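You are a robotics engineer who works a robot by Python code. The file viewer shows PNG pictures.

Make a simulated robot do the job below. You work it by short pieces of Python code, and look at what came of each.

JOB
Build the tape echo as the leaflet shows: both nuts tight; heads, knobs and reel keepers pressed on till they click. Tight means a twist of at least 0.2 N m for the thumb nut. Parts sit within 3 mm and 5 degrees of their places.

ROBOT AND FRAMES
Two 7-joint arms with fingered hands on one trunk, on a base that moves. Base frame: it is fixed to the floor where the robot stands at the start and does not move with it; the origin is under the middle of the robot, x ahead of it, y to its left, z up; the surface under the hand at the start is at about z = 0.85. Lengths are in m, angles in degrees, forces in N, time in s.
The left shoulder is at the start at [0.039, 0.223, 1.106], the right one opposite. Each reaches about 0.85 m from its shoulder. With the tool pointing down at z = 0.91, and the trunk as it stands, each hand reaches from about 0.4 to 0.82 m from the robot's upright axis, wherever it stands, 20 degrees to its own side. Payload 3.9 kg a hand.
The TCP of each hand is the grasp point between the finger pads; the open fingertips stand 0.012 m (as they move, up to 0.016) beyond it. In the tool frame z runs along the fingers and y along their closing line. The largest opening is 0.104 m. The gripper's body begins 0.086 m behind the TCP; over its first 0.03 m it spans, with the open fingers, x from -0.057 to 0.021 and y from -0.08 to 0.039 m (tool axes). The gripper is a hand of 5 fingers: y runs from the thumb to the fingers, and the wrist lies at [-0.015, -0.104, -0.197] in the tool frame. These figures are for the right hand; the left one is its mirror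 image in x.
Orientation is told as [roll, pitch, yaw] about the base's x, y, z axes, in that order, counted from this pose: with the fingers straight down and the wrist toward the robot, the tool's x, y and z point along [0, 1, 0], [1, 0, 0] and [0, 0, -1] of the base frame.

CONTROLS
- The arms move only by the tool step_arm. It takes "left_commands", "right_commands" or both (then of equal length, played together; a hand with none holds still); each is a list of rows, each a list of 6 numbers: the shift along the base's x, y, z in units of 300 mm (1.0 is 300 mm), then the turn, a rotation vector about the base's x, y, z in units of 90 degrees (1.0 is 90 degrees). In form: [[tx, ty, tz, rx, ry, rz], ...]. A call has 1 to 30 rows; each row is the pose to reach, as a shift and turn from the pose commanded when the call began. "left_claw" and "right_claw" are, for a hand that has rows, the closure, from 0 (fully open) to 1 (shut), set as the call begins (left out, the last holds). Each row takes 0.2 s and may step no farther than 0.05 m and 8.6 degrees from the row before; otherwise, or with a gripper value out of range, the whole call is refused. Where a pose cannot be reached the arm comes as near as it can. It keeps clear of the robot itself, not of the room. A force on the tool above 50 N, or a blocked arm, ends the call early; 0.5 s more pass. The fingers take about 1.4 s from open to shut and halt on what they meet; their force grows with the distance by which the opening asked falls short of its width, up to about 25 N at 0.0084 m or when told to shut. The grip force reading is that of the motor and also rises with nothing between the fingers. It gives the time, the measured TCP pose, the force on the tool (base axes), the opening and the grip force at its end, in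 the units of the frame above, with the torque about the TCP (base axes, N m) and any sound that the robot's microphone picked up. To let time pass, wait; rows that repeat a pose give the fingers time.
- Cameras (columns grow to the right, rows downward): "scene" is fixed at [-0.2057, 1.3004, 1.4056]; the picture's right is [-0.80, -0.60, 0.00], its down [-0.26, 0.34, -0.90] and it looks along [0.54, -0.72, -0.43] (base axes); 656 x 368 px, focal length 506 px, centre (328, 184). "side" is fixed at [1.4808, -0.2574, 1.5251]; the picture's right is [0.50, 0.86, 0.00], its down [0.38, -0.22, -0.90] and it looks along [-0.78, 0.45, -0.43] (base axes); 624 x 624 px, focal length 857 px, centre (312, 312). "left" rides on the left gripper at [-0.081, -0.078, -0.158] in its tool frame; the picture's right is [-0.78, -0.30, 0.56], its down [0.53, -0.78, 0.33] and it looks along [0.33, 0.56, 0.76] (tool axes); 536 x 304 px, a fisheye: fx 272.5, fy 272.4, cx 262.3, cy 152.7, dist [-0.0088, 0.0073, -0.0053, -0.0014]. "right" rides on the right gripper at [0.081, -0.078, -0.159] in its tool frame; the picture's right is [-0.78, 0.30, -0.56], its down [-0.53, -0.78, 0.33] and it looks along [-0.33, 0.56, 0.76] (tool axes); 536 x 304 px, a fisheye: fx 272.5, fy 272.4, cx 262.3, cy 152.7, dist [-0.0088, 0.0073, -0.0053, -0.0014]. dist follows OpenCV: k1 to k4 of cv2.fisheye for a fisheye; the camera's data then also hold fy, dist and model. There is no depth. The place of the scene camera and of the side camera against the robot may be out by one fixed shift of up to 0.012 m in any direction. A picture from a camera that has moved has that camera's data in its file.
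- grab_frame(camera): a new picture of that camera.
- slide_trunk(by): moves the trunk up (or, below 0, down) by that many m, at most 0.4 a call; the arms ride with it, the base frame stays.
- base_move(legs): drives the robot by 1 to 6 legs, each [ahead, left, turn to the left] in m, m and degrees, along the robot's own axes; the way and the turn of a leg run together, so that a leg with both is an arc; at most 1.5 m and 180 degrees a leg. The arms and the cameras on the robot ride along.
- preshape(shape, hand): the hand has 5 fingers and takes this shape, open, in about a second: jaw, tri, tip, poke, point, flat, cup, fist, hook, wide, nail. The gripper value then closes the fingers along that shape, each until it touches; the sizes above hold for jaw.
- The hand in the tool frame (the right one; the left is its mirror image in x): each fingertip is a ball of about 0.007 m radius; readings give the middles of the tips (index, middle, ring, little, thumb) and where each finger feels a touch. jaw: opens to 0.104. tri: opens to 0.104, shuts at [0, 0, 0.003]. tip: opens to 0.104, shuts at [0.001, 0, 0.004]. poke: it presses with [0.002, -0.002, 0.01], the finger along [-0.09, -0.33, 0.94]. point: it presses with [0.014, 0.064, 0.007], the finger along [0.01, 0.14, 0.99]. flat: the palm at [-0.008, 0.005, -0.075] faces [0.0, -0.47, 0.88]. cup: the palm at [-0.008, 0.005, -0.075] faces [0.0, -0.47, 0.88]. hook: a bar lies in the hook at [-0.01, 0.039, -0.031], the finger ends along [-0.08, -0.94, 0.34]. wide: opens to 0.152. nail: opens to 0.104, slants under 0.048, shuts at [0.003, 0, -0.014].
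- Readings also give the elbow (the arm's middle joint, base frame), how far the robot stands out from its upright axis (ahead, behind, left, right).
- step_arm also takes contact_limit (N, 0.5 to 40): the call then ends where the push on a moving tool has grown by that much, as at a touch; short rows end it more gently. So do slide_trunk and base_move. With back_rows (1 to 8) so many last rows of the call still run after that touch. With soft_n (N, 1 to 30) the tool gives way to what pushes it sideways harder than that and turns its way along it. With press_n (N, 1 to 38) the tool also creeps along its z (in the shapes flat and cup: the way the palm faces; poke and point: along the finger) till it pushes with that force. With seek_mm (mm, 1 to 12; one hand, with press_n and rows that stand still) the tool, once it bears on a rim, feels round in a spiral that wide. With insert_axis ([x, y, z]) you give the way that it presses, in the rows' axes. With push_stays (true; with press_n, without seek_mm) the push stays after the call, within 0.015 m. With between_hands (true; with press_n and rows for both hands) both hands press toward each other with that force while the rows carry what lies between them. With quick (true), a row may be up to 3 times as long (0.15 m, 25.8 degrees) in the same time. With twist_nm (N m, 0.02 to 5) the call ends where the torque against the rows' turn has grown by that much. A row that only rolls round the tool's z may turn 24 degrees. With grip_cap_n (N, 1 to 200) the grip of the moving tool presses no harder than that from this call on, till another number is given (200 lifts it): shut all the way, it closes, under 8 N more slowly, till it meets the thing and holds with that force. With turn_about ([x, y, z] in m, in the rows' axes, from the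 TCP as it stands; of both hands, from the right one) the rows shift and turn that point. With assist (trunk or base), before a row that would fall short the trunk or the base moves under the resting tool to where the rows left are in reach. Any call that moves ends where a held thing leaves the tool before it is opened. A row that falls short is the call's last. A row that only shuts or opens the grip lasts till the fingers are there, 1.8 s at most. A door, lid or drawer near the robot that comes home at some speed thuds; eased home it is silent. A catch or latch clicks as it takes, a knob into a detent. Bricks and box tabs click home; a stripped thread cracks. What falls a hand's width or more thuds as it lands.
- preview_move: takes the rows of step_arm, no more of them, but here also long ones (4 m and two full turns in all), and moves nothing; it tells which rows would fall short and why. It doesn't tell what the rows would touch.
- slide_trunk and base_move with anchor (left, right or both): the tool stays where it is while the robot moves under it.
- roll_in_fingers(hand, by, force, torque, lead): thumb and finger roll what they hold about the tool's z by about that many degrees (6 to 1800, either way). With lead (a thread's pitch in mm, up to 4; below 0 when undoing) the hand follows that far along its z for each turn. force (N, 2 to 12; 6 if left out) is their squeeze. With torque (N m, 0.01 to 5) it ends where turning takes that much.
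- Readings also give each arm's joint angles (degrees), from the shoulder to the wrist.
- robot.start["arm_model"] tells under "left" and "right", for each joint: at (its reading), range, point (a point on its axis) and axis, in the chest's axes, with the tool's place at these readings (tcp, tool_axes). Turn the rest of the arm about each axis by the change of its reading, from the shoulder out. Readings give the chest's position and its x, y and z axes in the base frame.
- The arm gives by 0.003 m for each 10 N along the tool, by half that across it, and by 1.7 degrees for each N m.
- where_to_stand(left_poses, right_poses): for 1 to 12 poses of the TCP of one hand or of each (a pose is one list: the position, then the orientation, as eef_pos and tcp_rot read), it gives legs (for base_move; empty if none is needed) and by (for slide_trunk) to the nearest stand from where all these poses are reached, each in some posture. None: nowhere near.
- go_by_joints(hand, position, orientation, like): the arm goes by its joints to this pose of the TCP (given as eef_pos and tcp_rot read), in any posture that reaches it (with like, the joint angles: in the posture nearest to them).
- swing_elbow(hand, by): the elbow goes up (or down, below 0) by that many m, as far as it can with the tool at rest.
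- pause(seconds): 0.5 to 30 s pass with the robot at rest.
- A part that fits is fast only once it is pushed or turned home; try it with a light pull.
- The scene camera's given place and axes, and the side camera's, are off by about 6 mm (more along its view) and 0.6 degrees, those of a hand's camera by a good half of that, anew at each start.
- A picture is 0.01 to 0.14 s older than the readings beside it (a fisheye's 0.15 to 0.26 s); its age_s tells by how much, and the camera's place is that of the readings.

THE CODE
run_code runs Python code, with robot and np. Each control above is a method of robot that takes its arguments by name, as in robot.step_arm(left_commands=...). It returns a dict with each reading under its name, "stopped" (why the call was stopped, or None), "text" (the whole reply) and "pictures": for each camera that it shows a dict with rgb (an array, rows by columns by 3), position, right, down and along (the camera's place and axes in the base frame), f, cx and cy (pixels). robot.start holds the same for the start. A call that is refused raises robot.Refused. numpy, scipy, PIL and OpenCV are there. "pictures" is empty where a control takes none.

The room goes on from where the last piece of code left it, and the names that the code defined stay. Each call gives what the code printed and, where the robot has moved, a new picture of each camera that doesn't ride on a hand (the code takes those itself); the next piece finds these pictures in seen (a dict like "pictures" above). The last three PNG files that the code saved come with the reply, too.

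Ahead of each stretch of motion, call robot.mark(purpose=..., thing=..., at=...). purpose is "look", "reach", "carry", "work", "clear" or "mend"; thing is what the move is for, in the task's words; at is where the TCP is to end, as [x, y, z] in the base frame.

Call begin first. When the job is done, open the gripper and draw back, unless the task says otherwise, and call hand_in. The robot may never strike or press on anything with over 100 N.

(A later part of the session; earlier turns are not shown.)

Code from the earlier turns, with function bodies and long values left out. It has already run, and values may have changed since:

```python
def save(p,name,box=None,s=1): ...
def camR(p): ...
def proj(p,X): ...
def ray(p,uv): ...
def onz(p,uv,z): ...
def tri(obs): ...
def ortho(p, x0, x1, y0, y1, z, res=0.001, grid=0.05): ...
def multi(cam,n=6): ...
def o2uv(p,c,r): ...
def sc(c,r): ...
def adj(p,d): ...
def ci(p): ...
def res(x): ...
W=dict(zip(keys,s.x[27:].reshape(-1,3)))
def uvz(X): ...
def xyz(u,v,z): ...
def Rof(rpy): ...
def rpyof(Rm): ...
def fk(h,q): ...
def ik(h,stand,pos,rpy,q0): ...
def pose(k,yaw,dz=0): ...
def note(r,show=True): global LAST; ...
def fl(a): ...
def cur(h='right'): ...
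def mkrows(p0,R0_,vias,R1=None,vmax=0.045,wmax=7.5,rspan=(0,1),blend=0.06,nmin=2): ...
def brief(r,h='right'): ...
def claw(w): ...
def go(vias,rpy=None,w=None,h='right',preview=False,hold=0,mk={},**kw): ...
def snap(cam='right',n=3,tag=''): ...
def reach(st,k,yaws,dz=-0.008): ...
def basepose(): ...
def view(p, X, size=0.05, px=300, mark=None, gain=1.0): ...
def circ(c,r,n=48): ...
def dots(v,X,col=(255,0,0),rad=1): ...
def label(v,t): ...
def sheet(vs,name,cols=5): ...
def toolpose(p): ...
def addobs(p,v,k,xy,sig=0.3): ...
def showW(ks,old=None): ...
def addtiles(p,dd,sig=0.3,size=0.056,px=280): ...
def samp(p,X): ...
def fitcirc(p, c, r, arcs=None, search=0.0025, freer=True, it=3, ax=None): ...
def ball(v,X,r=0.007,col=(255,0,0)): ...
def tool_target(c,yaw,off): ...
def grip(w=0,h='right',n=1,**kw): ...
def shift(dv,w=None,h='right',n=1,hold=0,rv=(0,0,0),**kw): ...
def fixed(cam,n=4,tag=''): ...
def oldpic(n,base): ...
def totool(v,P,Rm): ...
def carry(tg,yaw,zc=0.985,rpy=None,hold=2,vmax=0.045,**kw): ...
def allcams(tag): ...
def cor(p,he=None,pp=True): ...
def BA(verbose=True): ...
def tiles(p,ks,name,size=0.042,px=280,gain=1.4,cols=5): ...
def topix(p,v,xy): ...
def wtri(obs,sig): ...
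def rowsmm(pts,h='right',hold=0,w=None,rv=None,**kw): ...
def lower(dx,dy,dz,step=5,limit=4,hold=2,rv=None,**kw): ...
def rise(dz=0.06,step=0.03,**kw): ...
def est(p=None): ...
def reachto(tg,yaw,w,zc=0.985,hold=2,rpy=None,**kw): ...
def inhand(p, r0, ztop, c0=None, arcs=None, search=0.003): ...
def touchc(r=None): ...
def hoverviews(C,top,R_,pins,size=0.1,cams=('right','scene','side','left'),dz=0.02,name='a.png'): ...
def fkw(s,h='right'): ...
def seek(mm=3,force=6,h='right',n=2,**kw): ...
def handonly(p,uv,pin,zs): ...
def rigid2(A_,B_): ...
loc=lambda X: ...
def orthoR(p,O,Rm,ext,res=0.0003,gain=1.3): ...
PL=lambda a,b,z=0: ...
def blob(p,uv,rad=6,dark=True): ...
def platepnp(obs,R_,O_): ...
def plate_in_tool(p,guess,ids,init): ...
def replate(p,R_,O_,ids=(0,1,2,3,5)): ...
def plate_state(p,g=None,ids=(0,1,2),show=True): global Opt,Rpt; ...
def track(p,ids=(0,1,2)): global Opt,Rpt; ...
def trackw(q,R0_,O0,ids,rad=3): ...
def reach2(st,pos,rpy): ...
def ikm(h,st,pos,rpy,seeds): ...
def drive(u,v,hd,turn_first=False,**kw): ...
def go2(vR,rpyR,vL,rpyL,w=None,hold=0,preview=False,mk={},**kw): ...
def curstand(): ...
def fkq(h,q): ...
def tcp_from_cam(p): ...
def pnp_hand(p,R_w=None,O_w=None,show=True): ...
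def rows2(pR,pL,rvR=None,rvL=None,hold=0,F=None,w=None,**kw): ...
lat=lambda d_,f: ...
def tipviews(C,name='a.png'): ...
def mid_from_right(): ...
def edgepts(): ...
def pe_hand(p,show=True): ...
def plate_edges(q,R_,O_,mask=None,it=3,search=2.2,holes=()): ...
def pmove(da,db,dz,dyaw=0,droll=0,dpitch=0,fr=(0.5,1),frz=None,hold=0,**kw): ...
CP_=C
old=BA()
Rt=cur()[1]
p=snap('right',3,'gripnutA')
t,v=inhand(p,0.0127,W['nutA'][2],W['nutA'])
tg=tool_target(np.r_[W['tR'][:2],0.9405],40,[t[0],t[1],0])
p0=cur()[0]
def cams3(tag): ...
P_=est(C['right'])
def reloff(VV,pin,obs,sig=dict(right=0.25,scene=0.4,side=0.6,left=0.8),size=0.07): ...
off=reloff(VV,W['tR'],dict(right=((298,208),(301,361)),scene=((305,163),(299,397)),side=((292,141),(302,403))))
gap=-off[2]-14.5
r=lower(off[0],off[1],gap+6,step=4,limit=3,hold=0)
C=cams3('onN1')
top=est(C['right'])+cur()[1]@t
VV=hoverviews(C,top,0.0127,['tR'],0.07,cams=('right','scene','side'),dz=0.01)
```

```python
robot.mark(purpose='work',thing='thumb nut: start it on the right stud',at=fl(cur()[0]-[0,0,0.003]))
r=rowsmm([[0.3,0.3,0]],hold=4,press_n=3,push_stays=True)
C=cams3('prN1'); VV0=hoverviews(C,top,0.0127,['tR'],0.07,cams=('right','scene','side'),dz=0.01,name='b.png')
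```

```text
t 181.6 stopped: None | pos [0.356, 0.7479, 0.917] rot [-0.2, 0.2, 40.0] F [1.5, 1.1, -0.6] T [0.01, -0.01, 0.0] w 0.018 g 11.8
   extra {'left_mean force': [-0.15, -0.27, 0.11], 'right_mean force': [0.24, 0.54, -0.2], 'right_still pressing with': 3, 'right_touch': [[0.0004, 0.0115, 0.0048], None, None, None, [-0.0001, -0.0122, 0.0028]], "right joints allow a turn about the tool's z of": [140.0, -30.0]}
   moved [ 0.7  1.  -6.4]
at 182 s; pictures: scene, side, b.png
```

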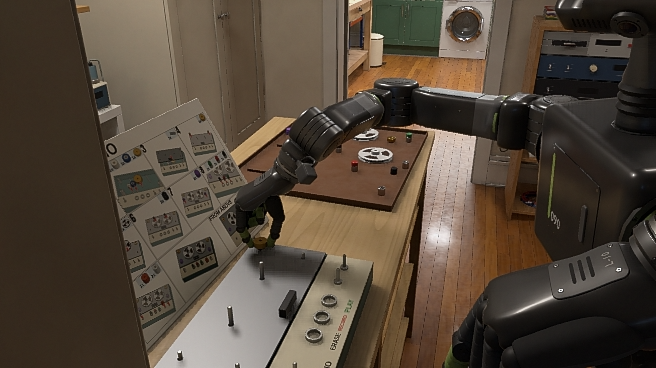

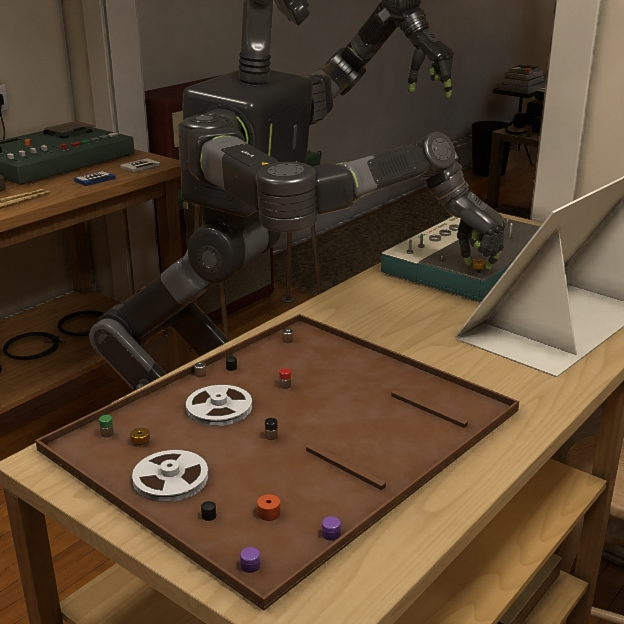

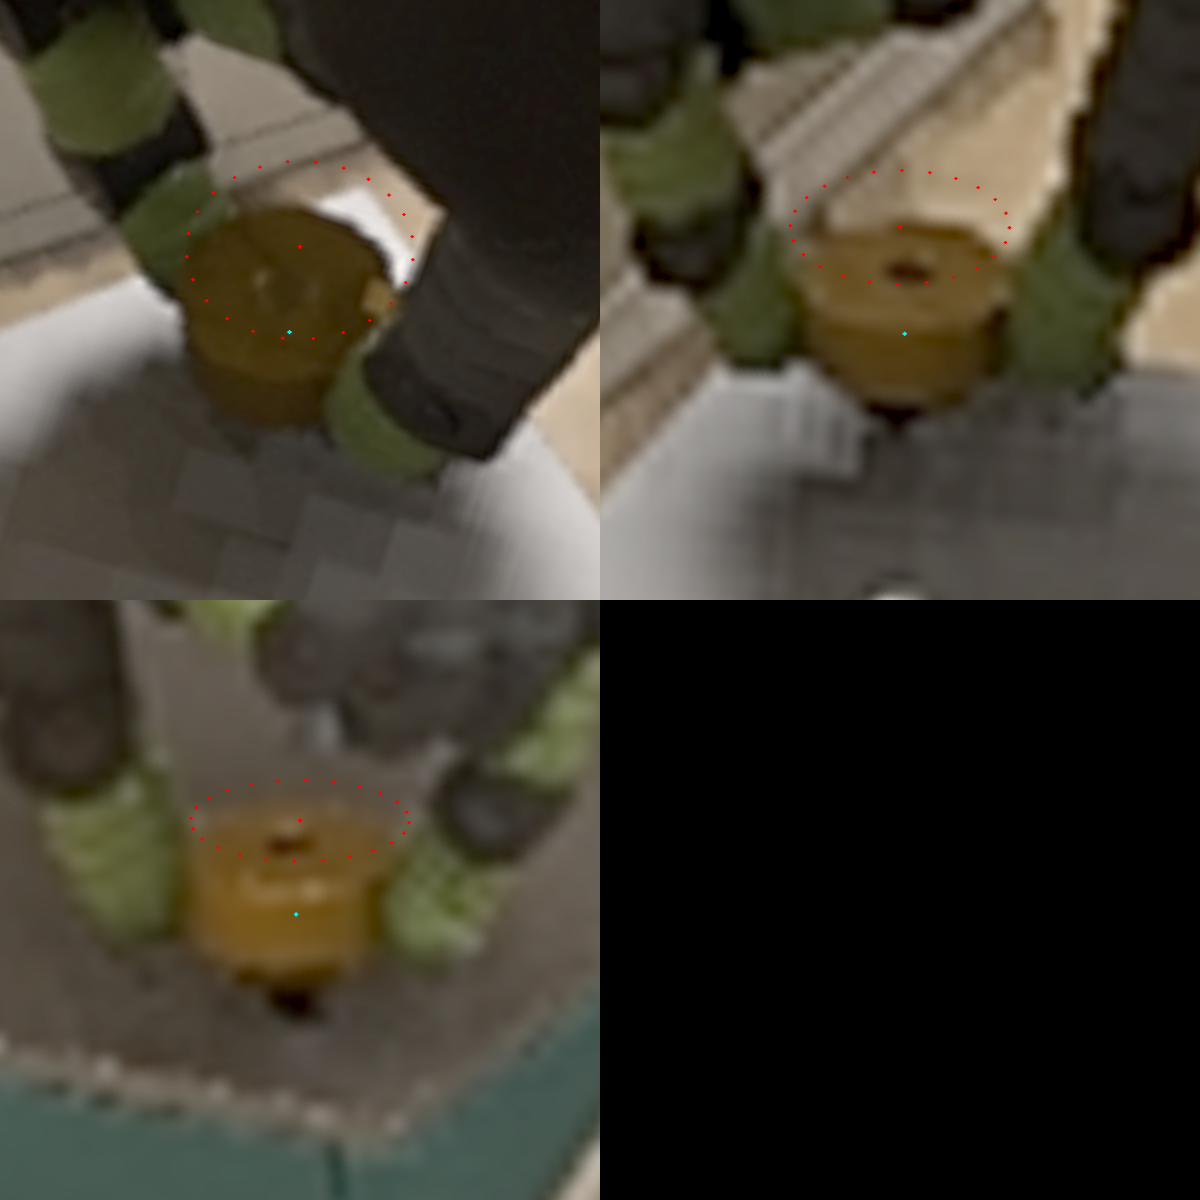

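```python
r=note(robot.pause(seconds=1.2)); brief(r)
def nutz(C,k):
    P_=est(C['right']); out=[]
    vs=[]
    for c in ('right','scene','side'):
        v=view(cor(C[c]),np.r_[W[k][:2],0.912],0.06,460,gain=1.6)
        for z in (0.899,0.9135,0.920): dots(v,np.r_[W[k][:2],z],(0,255,255),1.5)
        vs.append(v)
    sheet(vs,'a.png',3); return vs
C=cams3('prN1b'); VN=nutz(C,'tR')
```

```text
t 182.8 stopped: None | pos [0.3542, 0.7473, 0.9156] rot [-0.2, 0.1, 40.0] F [1.7, 1.3, 1.2] T [0.0, -0.03, -0.01] w 0.018 g 12.6
   extra {'left_mean force': [-0.13, -0.03, -0.14], 'right_mean force': [1.19, 1.11, 0.12], 'right_still pressing with': 3, 'right_touch': [[0.0005, 0.0121, 0.0037], None, None, None, [0.0, -0.012, 0.0027]]}
at 183 s; pictures: scene, side, a.png
```

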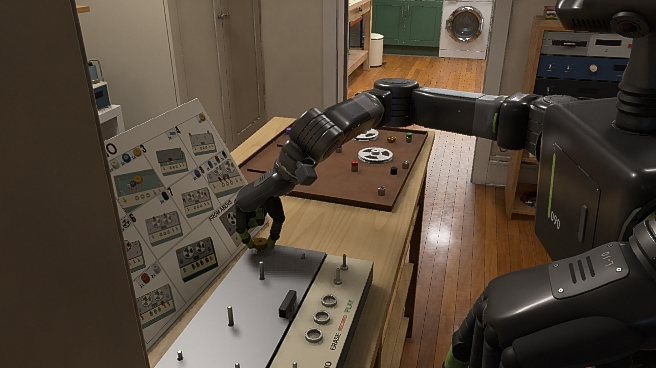

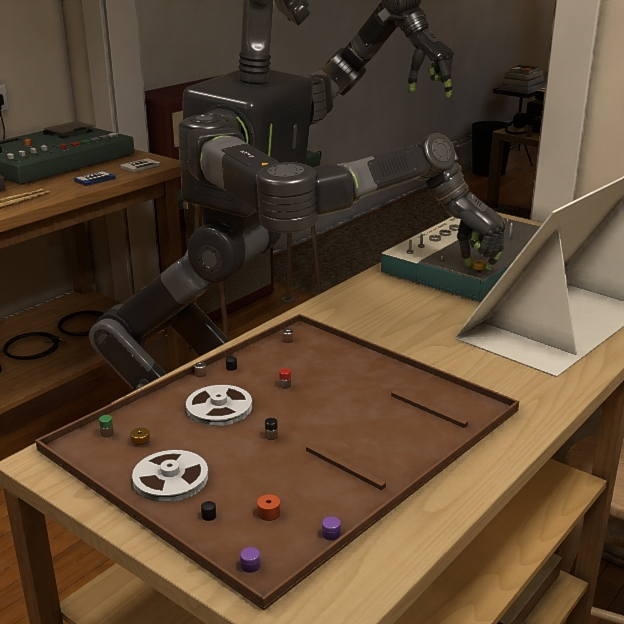

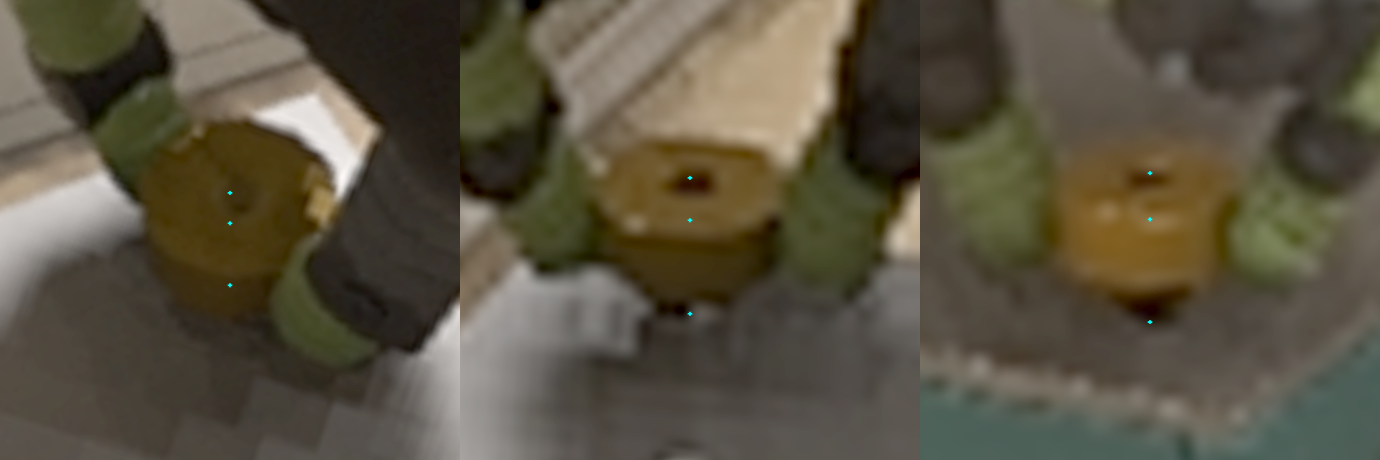

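```python
robot.mark(purpose='work',thing='thumb nut: screw it down on the right stud',at=fl(cur()[0]-[0,0,0.006]))
r=note(robot.roll_in_fingers(hand='right',by=540,force=6,torque=0.1,lead=1.0)); brief(r); print(r['right_fingertips']); print(r['text'].split('\n')[-3:])
C=cams3('roll1'); VN=nutz(C,'tR')
```

```text
t 213.0 stopped: None | pos [0.3547, 0.7473, 0.9127] rot [-0.2, 0.1, 40.0] F [0.5, -0.1, 1.7] T [0.03, -0.01, 0.0] w 0.025 g 0.0
   extra {'right_still pressing with': 3, 'right_touch': [[0.0083, 0.0207, 0.0115], None, None, None, None], 'fingers rolled': 543.0, 'strokes': 15}
[[0.0058, 0.0195, 0.0031], [-0.0081, -0.0023, -0.0504], [-0.0255, -0.0046, -0.0601], [-0.0373, -0.0075, -0.0659], [-0.0053, -0.021, 0.0023]]
['chest axes: [[0.8128, 0.5738, -0.1002], [-0.5768, 0.8169, -0.0011], [0.0812, 0.0587, 0.995]]', 'fingers rolled: 543.0', 'strokes: 15']
at 213 s; pictures: scene, side, a.png
```

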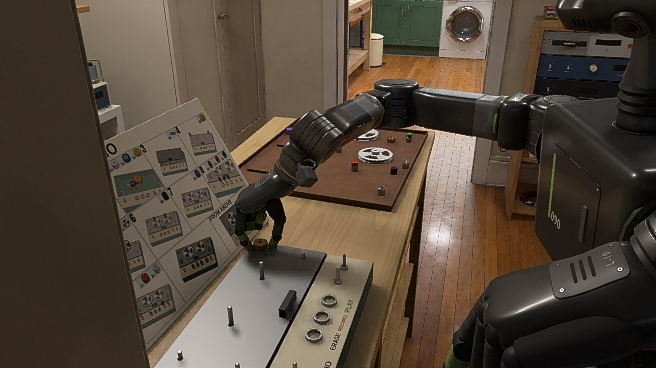

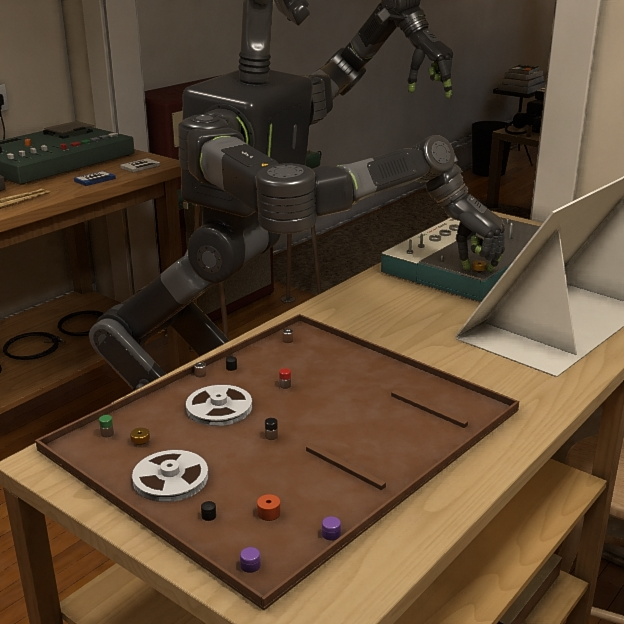

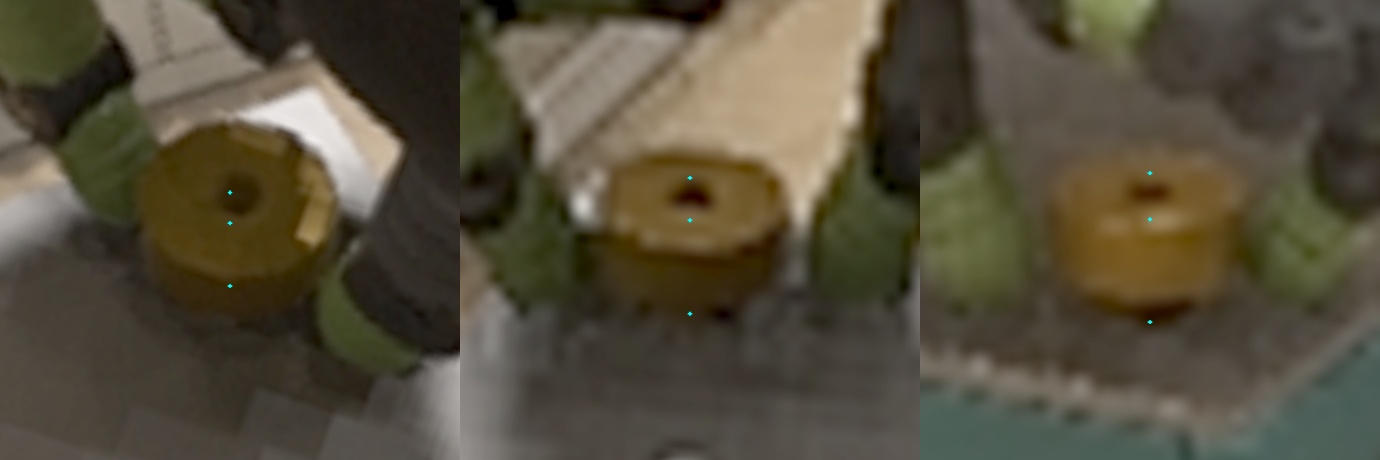

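```python
r=rowsmm([[0,0,1.5]])
r=note(robot.roll_in_fingers(hand='right',by=1500,force=6,torque=0.3,lead=0.2)); brief(r); print(r['right_fingertips']); print(r['text'].split('\n')[-5:])
C=cams3('roll2'); VN=nutz(C,'tR')
```

```text
t 213.7 stopped: None | pos [0.3546, 0.7477, 0.9129] rot [-0.2, 0.2, 40.0] F [-0.5, -0.3, 0.2] T [0.01, -0.03, 0.0] w 0.0272 g 0.2
   extra {"right joints allow a turn about the tool's z of": [140.0, -30.0]}
   moved [-0.1  0.4  0.2]
t 275.0 stopped: None | pos [0.3544, 0.7476, 0.913] rot [-0.2, 0.2, 40.0] F [0.1, 0.0, 0.4] T [0.03, 0.02, -0.01] w 0.0287 g 0.0
   extra {'left_mean force': [-0.07, 0.0, -0.08], 'right_mean force': [0.52, 0.2, 0.0], 'fingers rolled': 1132.0, 'strokes': 30}
[[0.0, 0.0204, 0.0049], [-0.0082, -0.0036, -0.0508], [-0.0254, -0.0074, -0.0578], [-0.036, -0.0066, -0.0657], [-0.0015, -0.0219, 0.0038]]
['stands out: [0.61, 0.405, 0.618, 0.478]', 'chest position: [-0.1815, 0.5277, 1.109]', 'chest axes: [[0.8127, 0.5739, -0.1004], [-0.5769, 0.8168, -0.0011], [0.0814, 0.0588, 0.9949]]', 'fingers rolled: 1132.0', 'strokes: 30']
at 275 s; pictures: scene, side, a.png
```

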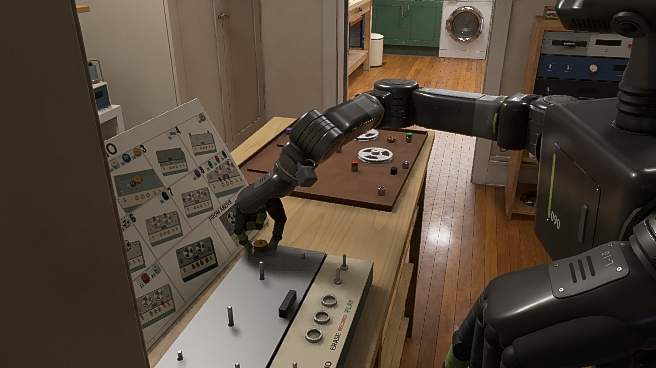

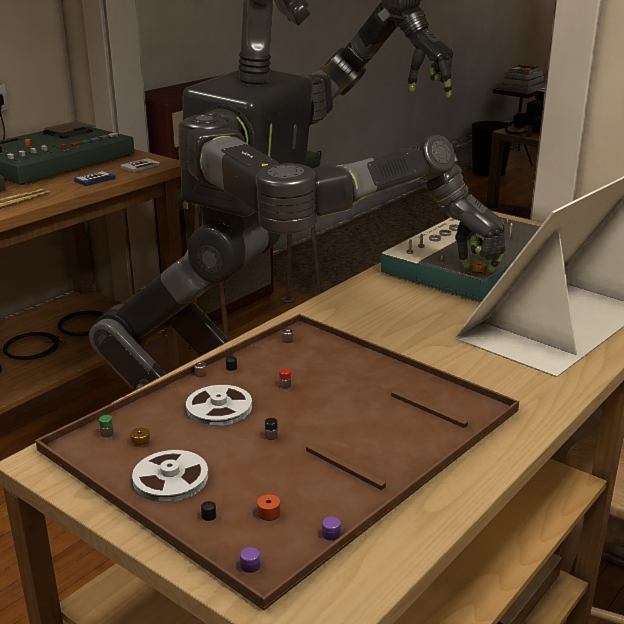

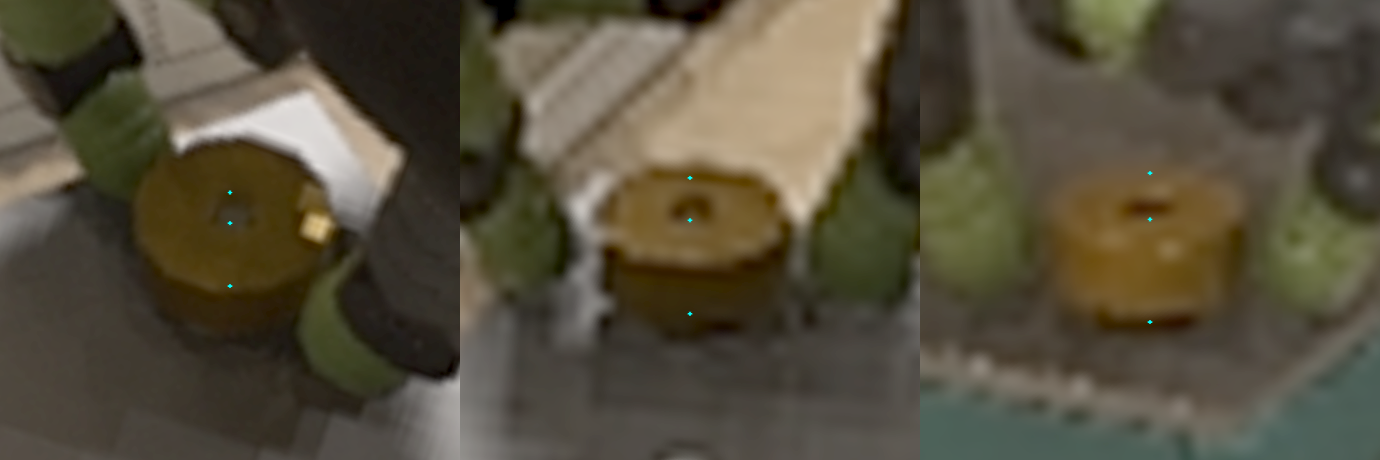

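```python
r=note(robot.roll_in_fingers(hand='right',by=1500,force=7,torque=0.3,lead=0.1)); brief(r); print(r['right_fingertips']); print(r['text'].split('\n')[-5:])
C=cams3('roll3'); VN=nutz(C,'tR')
```

```text
t 323.8 stopped: it turns too hard, or the strokes slip, at about 0.20 N m | pos [0.3405, 0.7242, 0.9148] rot [0.3, 0.3, -112.3] F [-11.1, -18.0, 5.6] T [0.12, -0.06, 0.02] w 0.0372 g 0.1
   extra {'left_mean force': [-0.01, 0.02, 0.05], 'right_mean force': [-5.57, -10.61, 1.8], 'right_touch': [None, None, None, None, [0.0016, -0.0304, -0.0004]], 'fingers rolled': 339.0, 'strokes': 6}
[[0.0004, 0.0235, 0.0044], [-0.0081, -0.0038, -0.0476], [-0.0252, -0.007, -0.0563], [-0.0374, -0.0077, -0.0618], [0.0004, -0.0209, 0.0019]]
['chest position: [-0.1854, 0.5243, 1.1122]', 'chest axes: [[0.8134, 0.5742, -0.0936], [-0.5767, 0.8169, -0.0005], [0.0762, 0.0544, 0.9956]]', 'fingers rolled: 339.0', 'strokes: 6', 'stopped: it turns too hard, or the strokes slip, at about 0.20 N m']
at 324 s; pictures: scene, side, a.png
```

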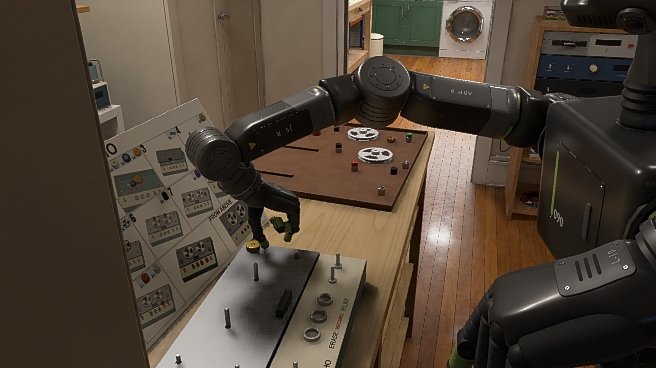

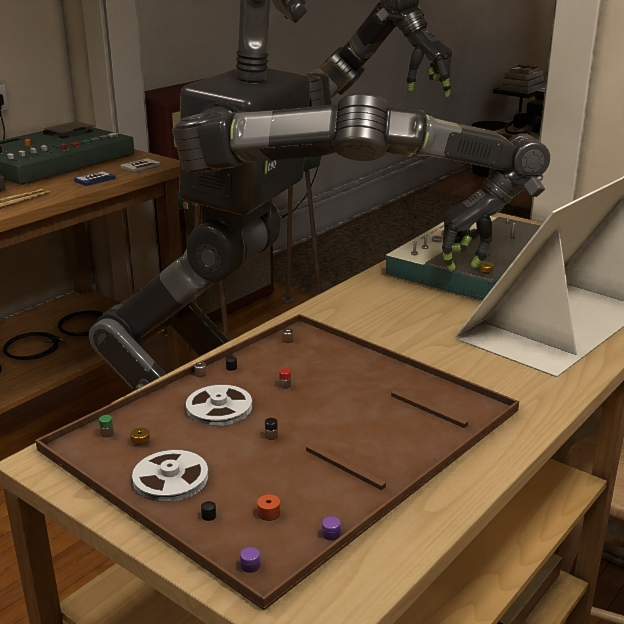

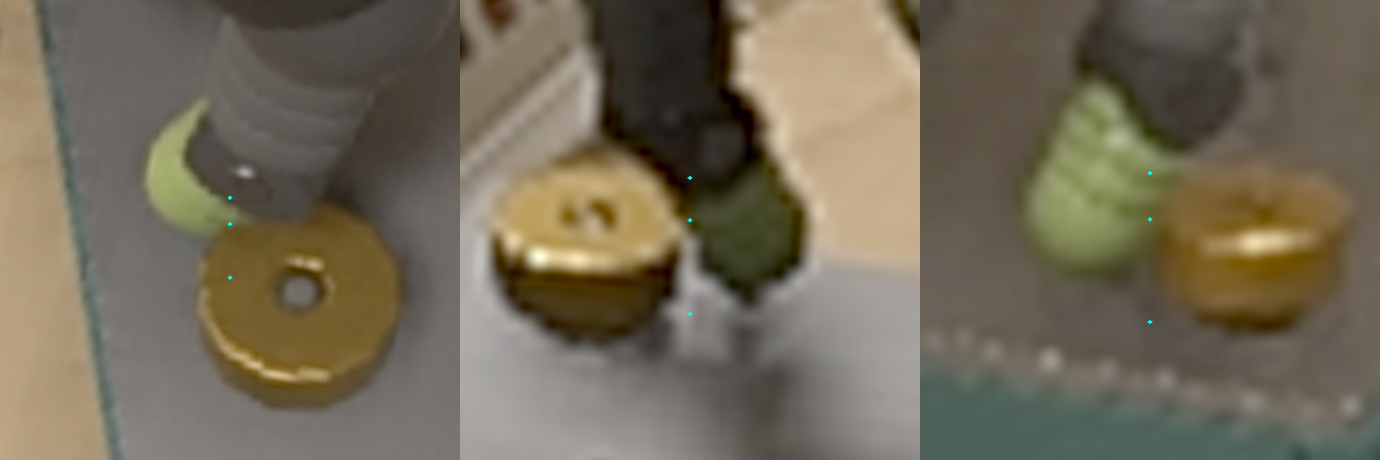

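```python
print(r['text'])
save(C['right'],'b.png',s=2.5)
rows=[fl(np.r_[np.array([-4,-7,3])/300,0,0,0]),fl(np.r_[np.array([-6,-10,15])/300,0,0,0]),fl(np.r_[np.array([-6,-10,35])/300,0,0,0])]
print(robot.preview_move(right_commands=[[0.]*6])['text'])
print(robot.preview_move(right_commands=rows)['text'])
P_,Rt=cur(); print([np.round(P_+Rt@np.array(t_),3).tolist() for t_ in r['right_fingertips']])
```

```text
clock: 323.8
left_eef_pos: [-0.1691, 1.0126, 1.117]
left_tcp_rot: [0.0, 0.1, 20.4]
left_ft_force: [0.3, -0.3, -0.7]
left_mean force: [-0.01, 0.02, 0.05]
left_wrist_torque: [0.0, -0.01, 0.02]
left_grip_width: 0.0882
left_gripper_force: 0.2
left_shape: tip
left_fingertips: [[-0.0005, 0.0508, 0.0041], [0.0093, -0.0034, -0.0466], [0.0252, -0.0074, -0.0549], [0.0359, -0.0085, -0.0618], [-0.0001, -0.0522, 0.0029]]
left_joint angles: [102.5, 99.4, -48.8, 123.8, 108.7, -93.8, 15.6]
left_elbow: [-0.4963, 0.9737, 1.1185]
right_eef_pos: [0.3405, 0.7242, 0.9148]
right_tcp_rot: [0.3, 0.3, -112.3]
right_ft_force: [-11.1, -18.0, 5.6]
right_mean force: [-5.57, -10.61, 1.8]
right_wrist_torque: [0.12, -0.06, 0.02]
right_grip_width: 0.0372
right_gripper_force: 0.1
right_shape: tip
right_fingertips: [[0.0004, 0.0235, 0.0044], [-0.0081, -0.0038, -0.0476], [-0.0252, -0.007, -0.0563], [-0.0374, -0.0077, -0.0618], [0.0004, -0.0209, 0.0019]]
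right_touch: [-, -, -, -, [0.0016, -0.0304, -0.0004]]
right_joint angles: [108.2, 1.3, -127.2, 42.0, -53.8, 113.5, -0.4]
right_elbow: [0.2367, 0.5581, 1.1675]
trunk travel left (down, up): [-0.228, 0.163]
robot x, y, heading: [-0.179, 0.5249, 35.2]
stands out: [0.681, 0.406, 0.618, 0.294]
chest position: [-0.1854, 0.5243, 1.1122]
chest axes: [[0.8134, 0.5742, -0.0936], [-0.5767, 0.8169, -0.0005], [0.0762, 0.0544, 0.9956]]
fingers rolled: 339.0
strokes: 6
stopped: it turns too hard, or the strokes slip, at about 0.20 N m
every row is in reach
right fingertips at the last pose, as now bent (base frame): [[0.335, 0.708, 0.908], [0.337, 0.737, 0.959], [0.323, 0.746, 0.968], [0.312, 0.752, 0.974], [0.352, 0.75, 0.91]]
every row is in reach
right fingertips at the last pose, as now bent (base frame): [[0.329, 0.698, 0.943], [0.331, 0.727, 0.994], [0.317, 0.736, 1.003], [0.306, 0.742, 1.009], [0.346, 0.74, 0.945]]
[[0.332, 0.702, 0.91], [0.334, 0.731, 0.962], [0.319, 0.74, 0.971], [0.308, 0.745, 0.976], [0.349, 0.743, 0.913]]
at 324 s; pictures: scene, side, b.png
```

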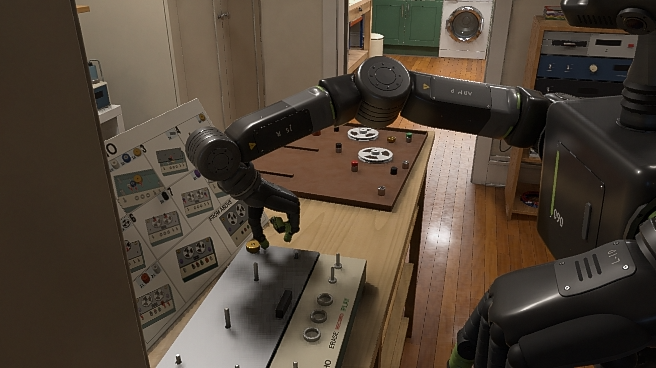

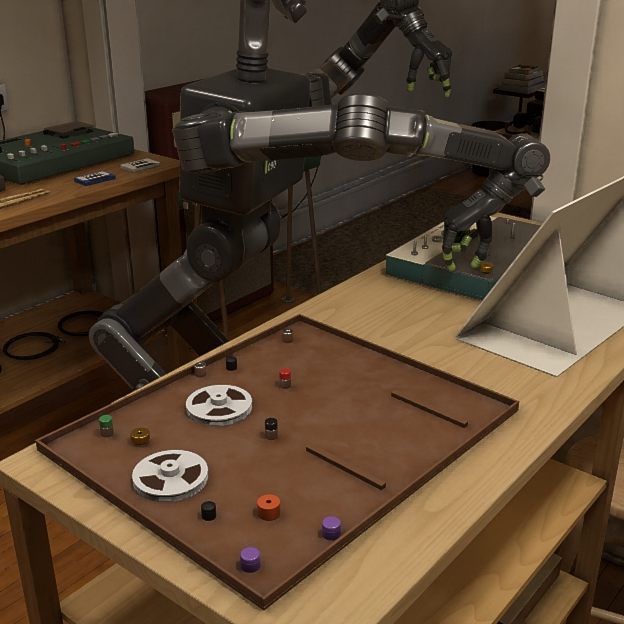

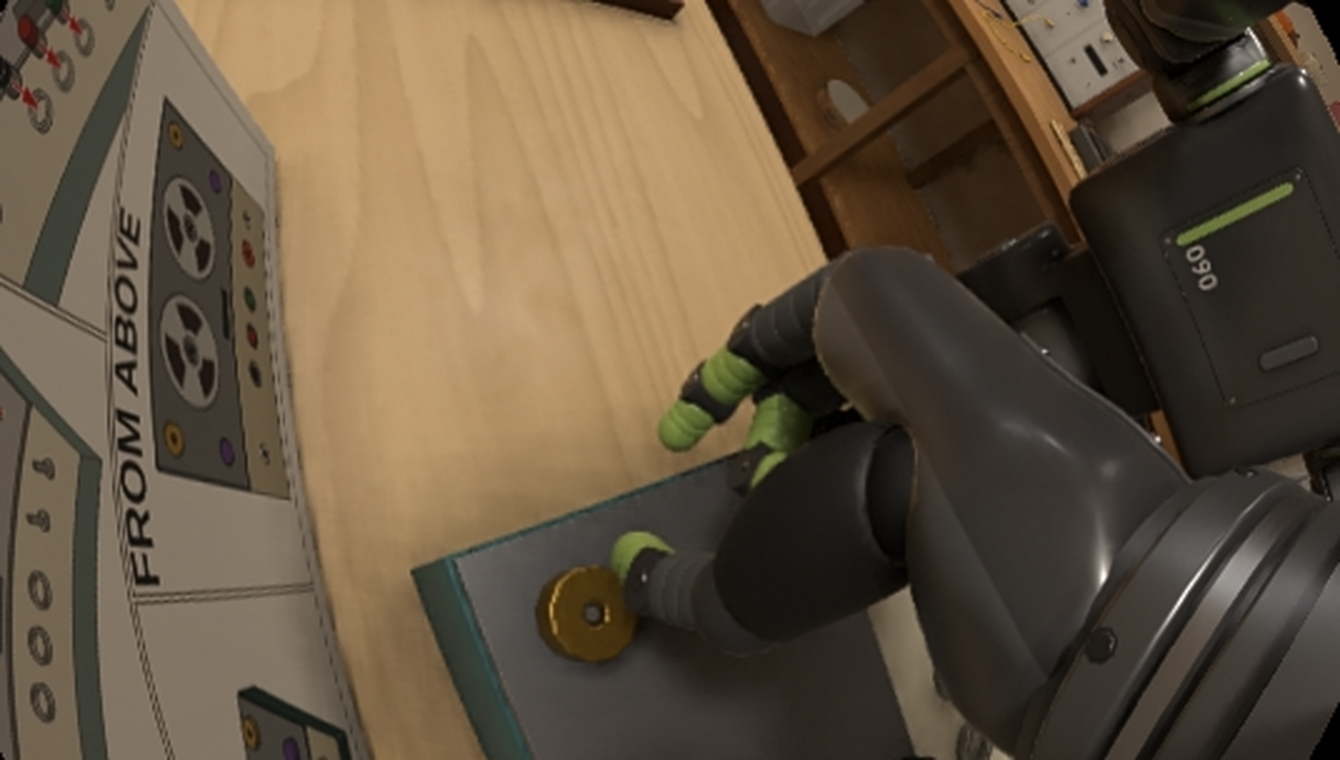

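```python
robot.mark(purpose='mend',thing='thumb nut: back off after the thumb slipped',at=fl(cur()[0]+[-0.004,-0.006,0.05]))
r=rowsmm([[-4,-8,3],[-6,-11,14],[-6,-11,32],[-6,-11,50]])
tg=np.array([0.362,0.757,0.975])
t=go([tg],[0,0,55],preview=True,mk=dict(wmax=8))
assert 'fall short' not in t
r=go([tg],[0,0,55],mk=dict(wmax=8)); print(r['right_joint angles'])
r=note(robot.preshape(shape='tri',hand='right'))
r=note(robot.pause(seconds=0.5))
C=cams3('after'); Lq=snap('left',3,'after'); save(C['right'],'a.png',s=2.5); save(C['scene'],'b.png',(140,225,400,368),5)
```

```text
t 325.1 stopped: None | pos [0.3375, 0.7204, 0.9626] rot [0.2, 0.6, -112.3] F [-0.4, -0.2, 0.2] T [-0.02, 0.0, -0.02] w 0.037 g 0.0
   extra {"right joints allow a turn about the tool's z of": [160.0, -190.0]}
   moved [-3.  -3.8 47.8]
24 rows; every row is in reach
right fingertips at the last pose, as now bent (base frame): [[0.376, 0.776, 0.97], [0.367, 0.748, 1.021], [0.379, 0.736, 1.03], [0.388, 0.728, 1.036], [0.347, 0.735, 0.971]]
t 330.4 stopped: None | pos [0.3623, 0.7571, 0.9744] rot [0.4, -0.1, 55.0] F [0.6, -1.0, 0.0] T [0.02, 0.0, 0.02] w 0.0342 g 0.0
   extra {"right joints allow a turn about the tool's z of": [140.0, -20.0]}
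[121.6, 36.8, -115.1, 96.1, -95.3, 50.0, -135.5]
at 339 s; pictures: scene, side, a.png, b.png
```

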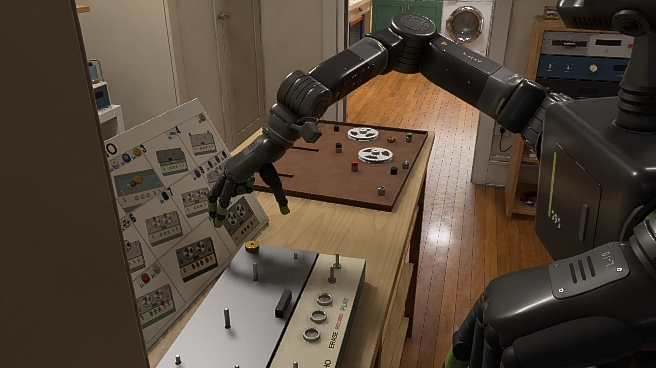

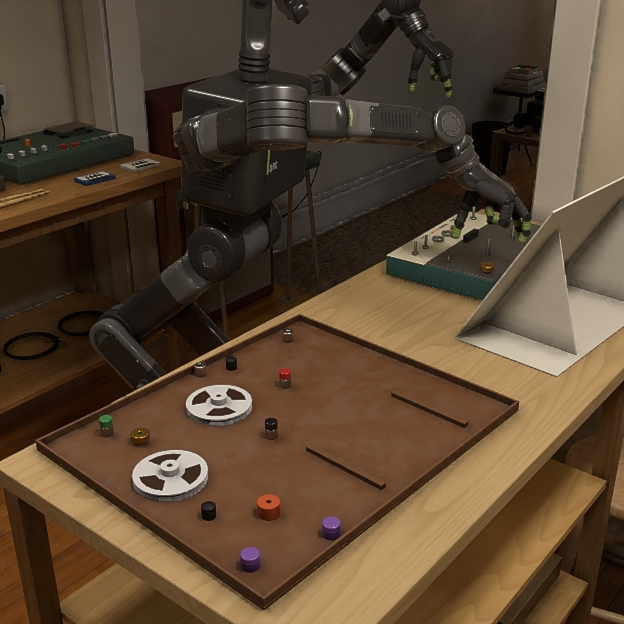

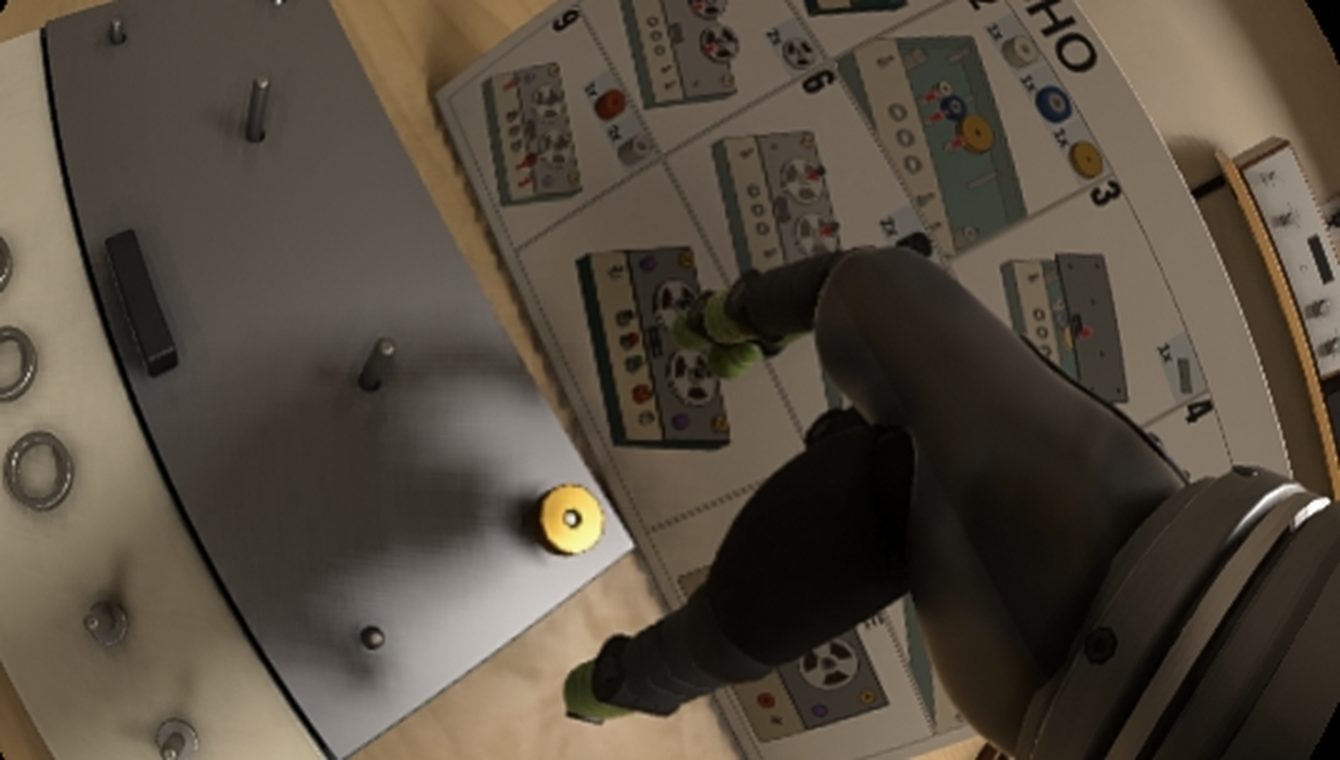

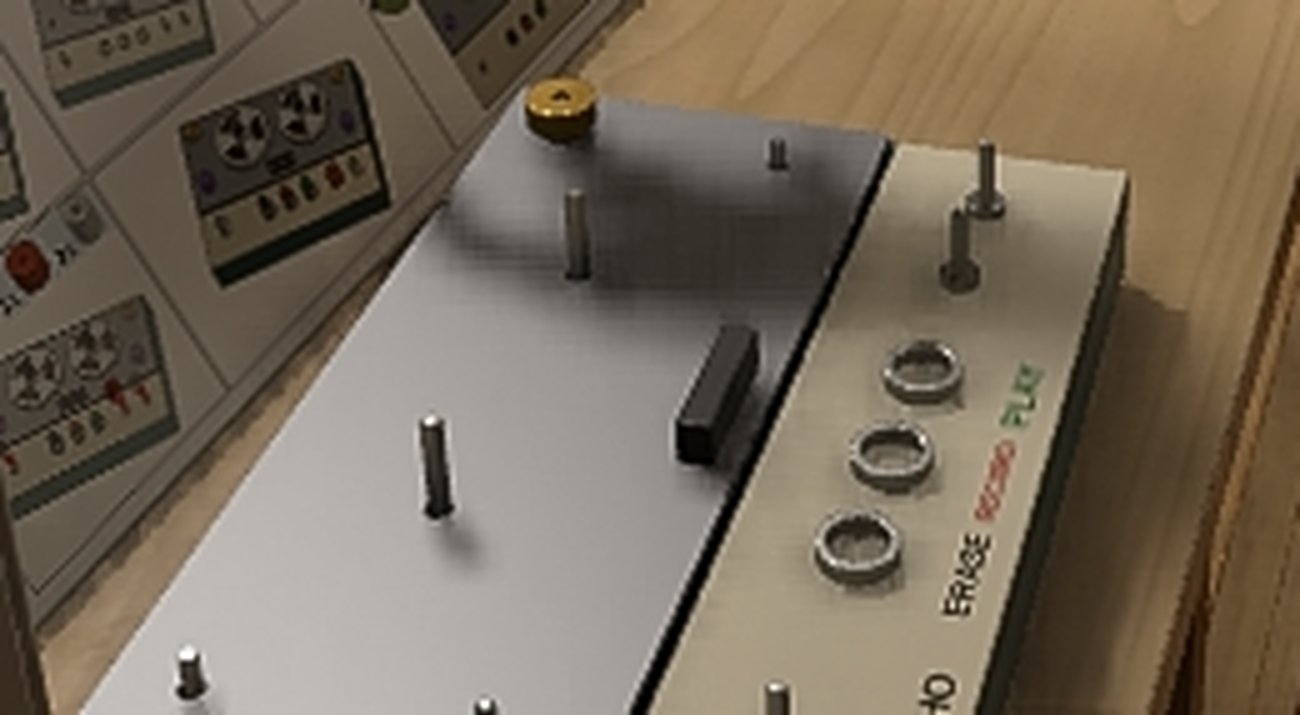

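```python
C=cams3('after2')
save(C['scene'],'a.png',box=(140,225,360,368),s=5)
save(C['right'],'b.png',s=2.5)
save(C['side'],'c.png',s=1.6)
W_old={k:v.copy() for k,v in W.items()}
obs_scene={'gR':(778,143),'spR':(574,193),'spL':(432,421),'tL':(189,655),'gL':(486,706),'kR':(987,146),'kO':(960,213),'kL':(777,689),'sG':(923,365),'sR':(892,450),'sK':(858,540)}
ps=cor(C['scene'])
ks=list(obs_scene)
A_=np.array([W_old[k] for k in ks]); B_=np.array([onz(ps,sc(*obs_scene[k]),W_old[k][2]) for k in ks])
print(rigid2(A_,B_)); print(np.round((B_-A_)*1000,1))
```

```text
(np.float64(3.036173335775532), array([[ 1.1, -1.3],
       [-0.4,  0.3],
       [ 0.1,  0.1],
       [-0.2,  0.6],
       [ 0.6, -0.3],
       [ 0.9, -1.2],
       [-0.3,  0.4],
       [ 0.1, -0.2],
       [-1. ,  1.2],
       [-0.4,  0.2],
       [-0.6,  0.3]]))
[[ 9.2  9.5  0. ]
 [ 6.   8.6  0. ]
 [-0.2  6.4  0. ]
 [-4.5  6.1 -0. ]
 [-3.4  3.   0. ]
 [10.7  5.6  0. ]
 [ 9.9  3.1  0. ]
 [-1.  -0.6  0. ]
 [ 8.   1.3  0. ]
 [ 5.4  1.4  0. ]
 [ 3.7  0.5  0. ]]
at 346 s; pictures: a.png, b.png, c.png
```

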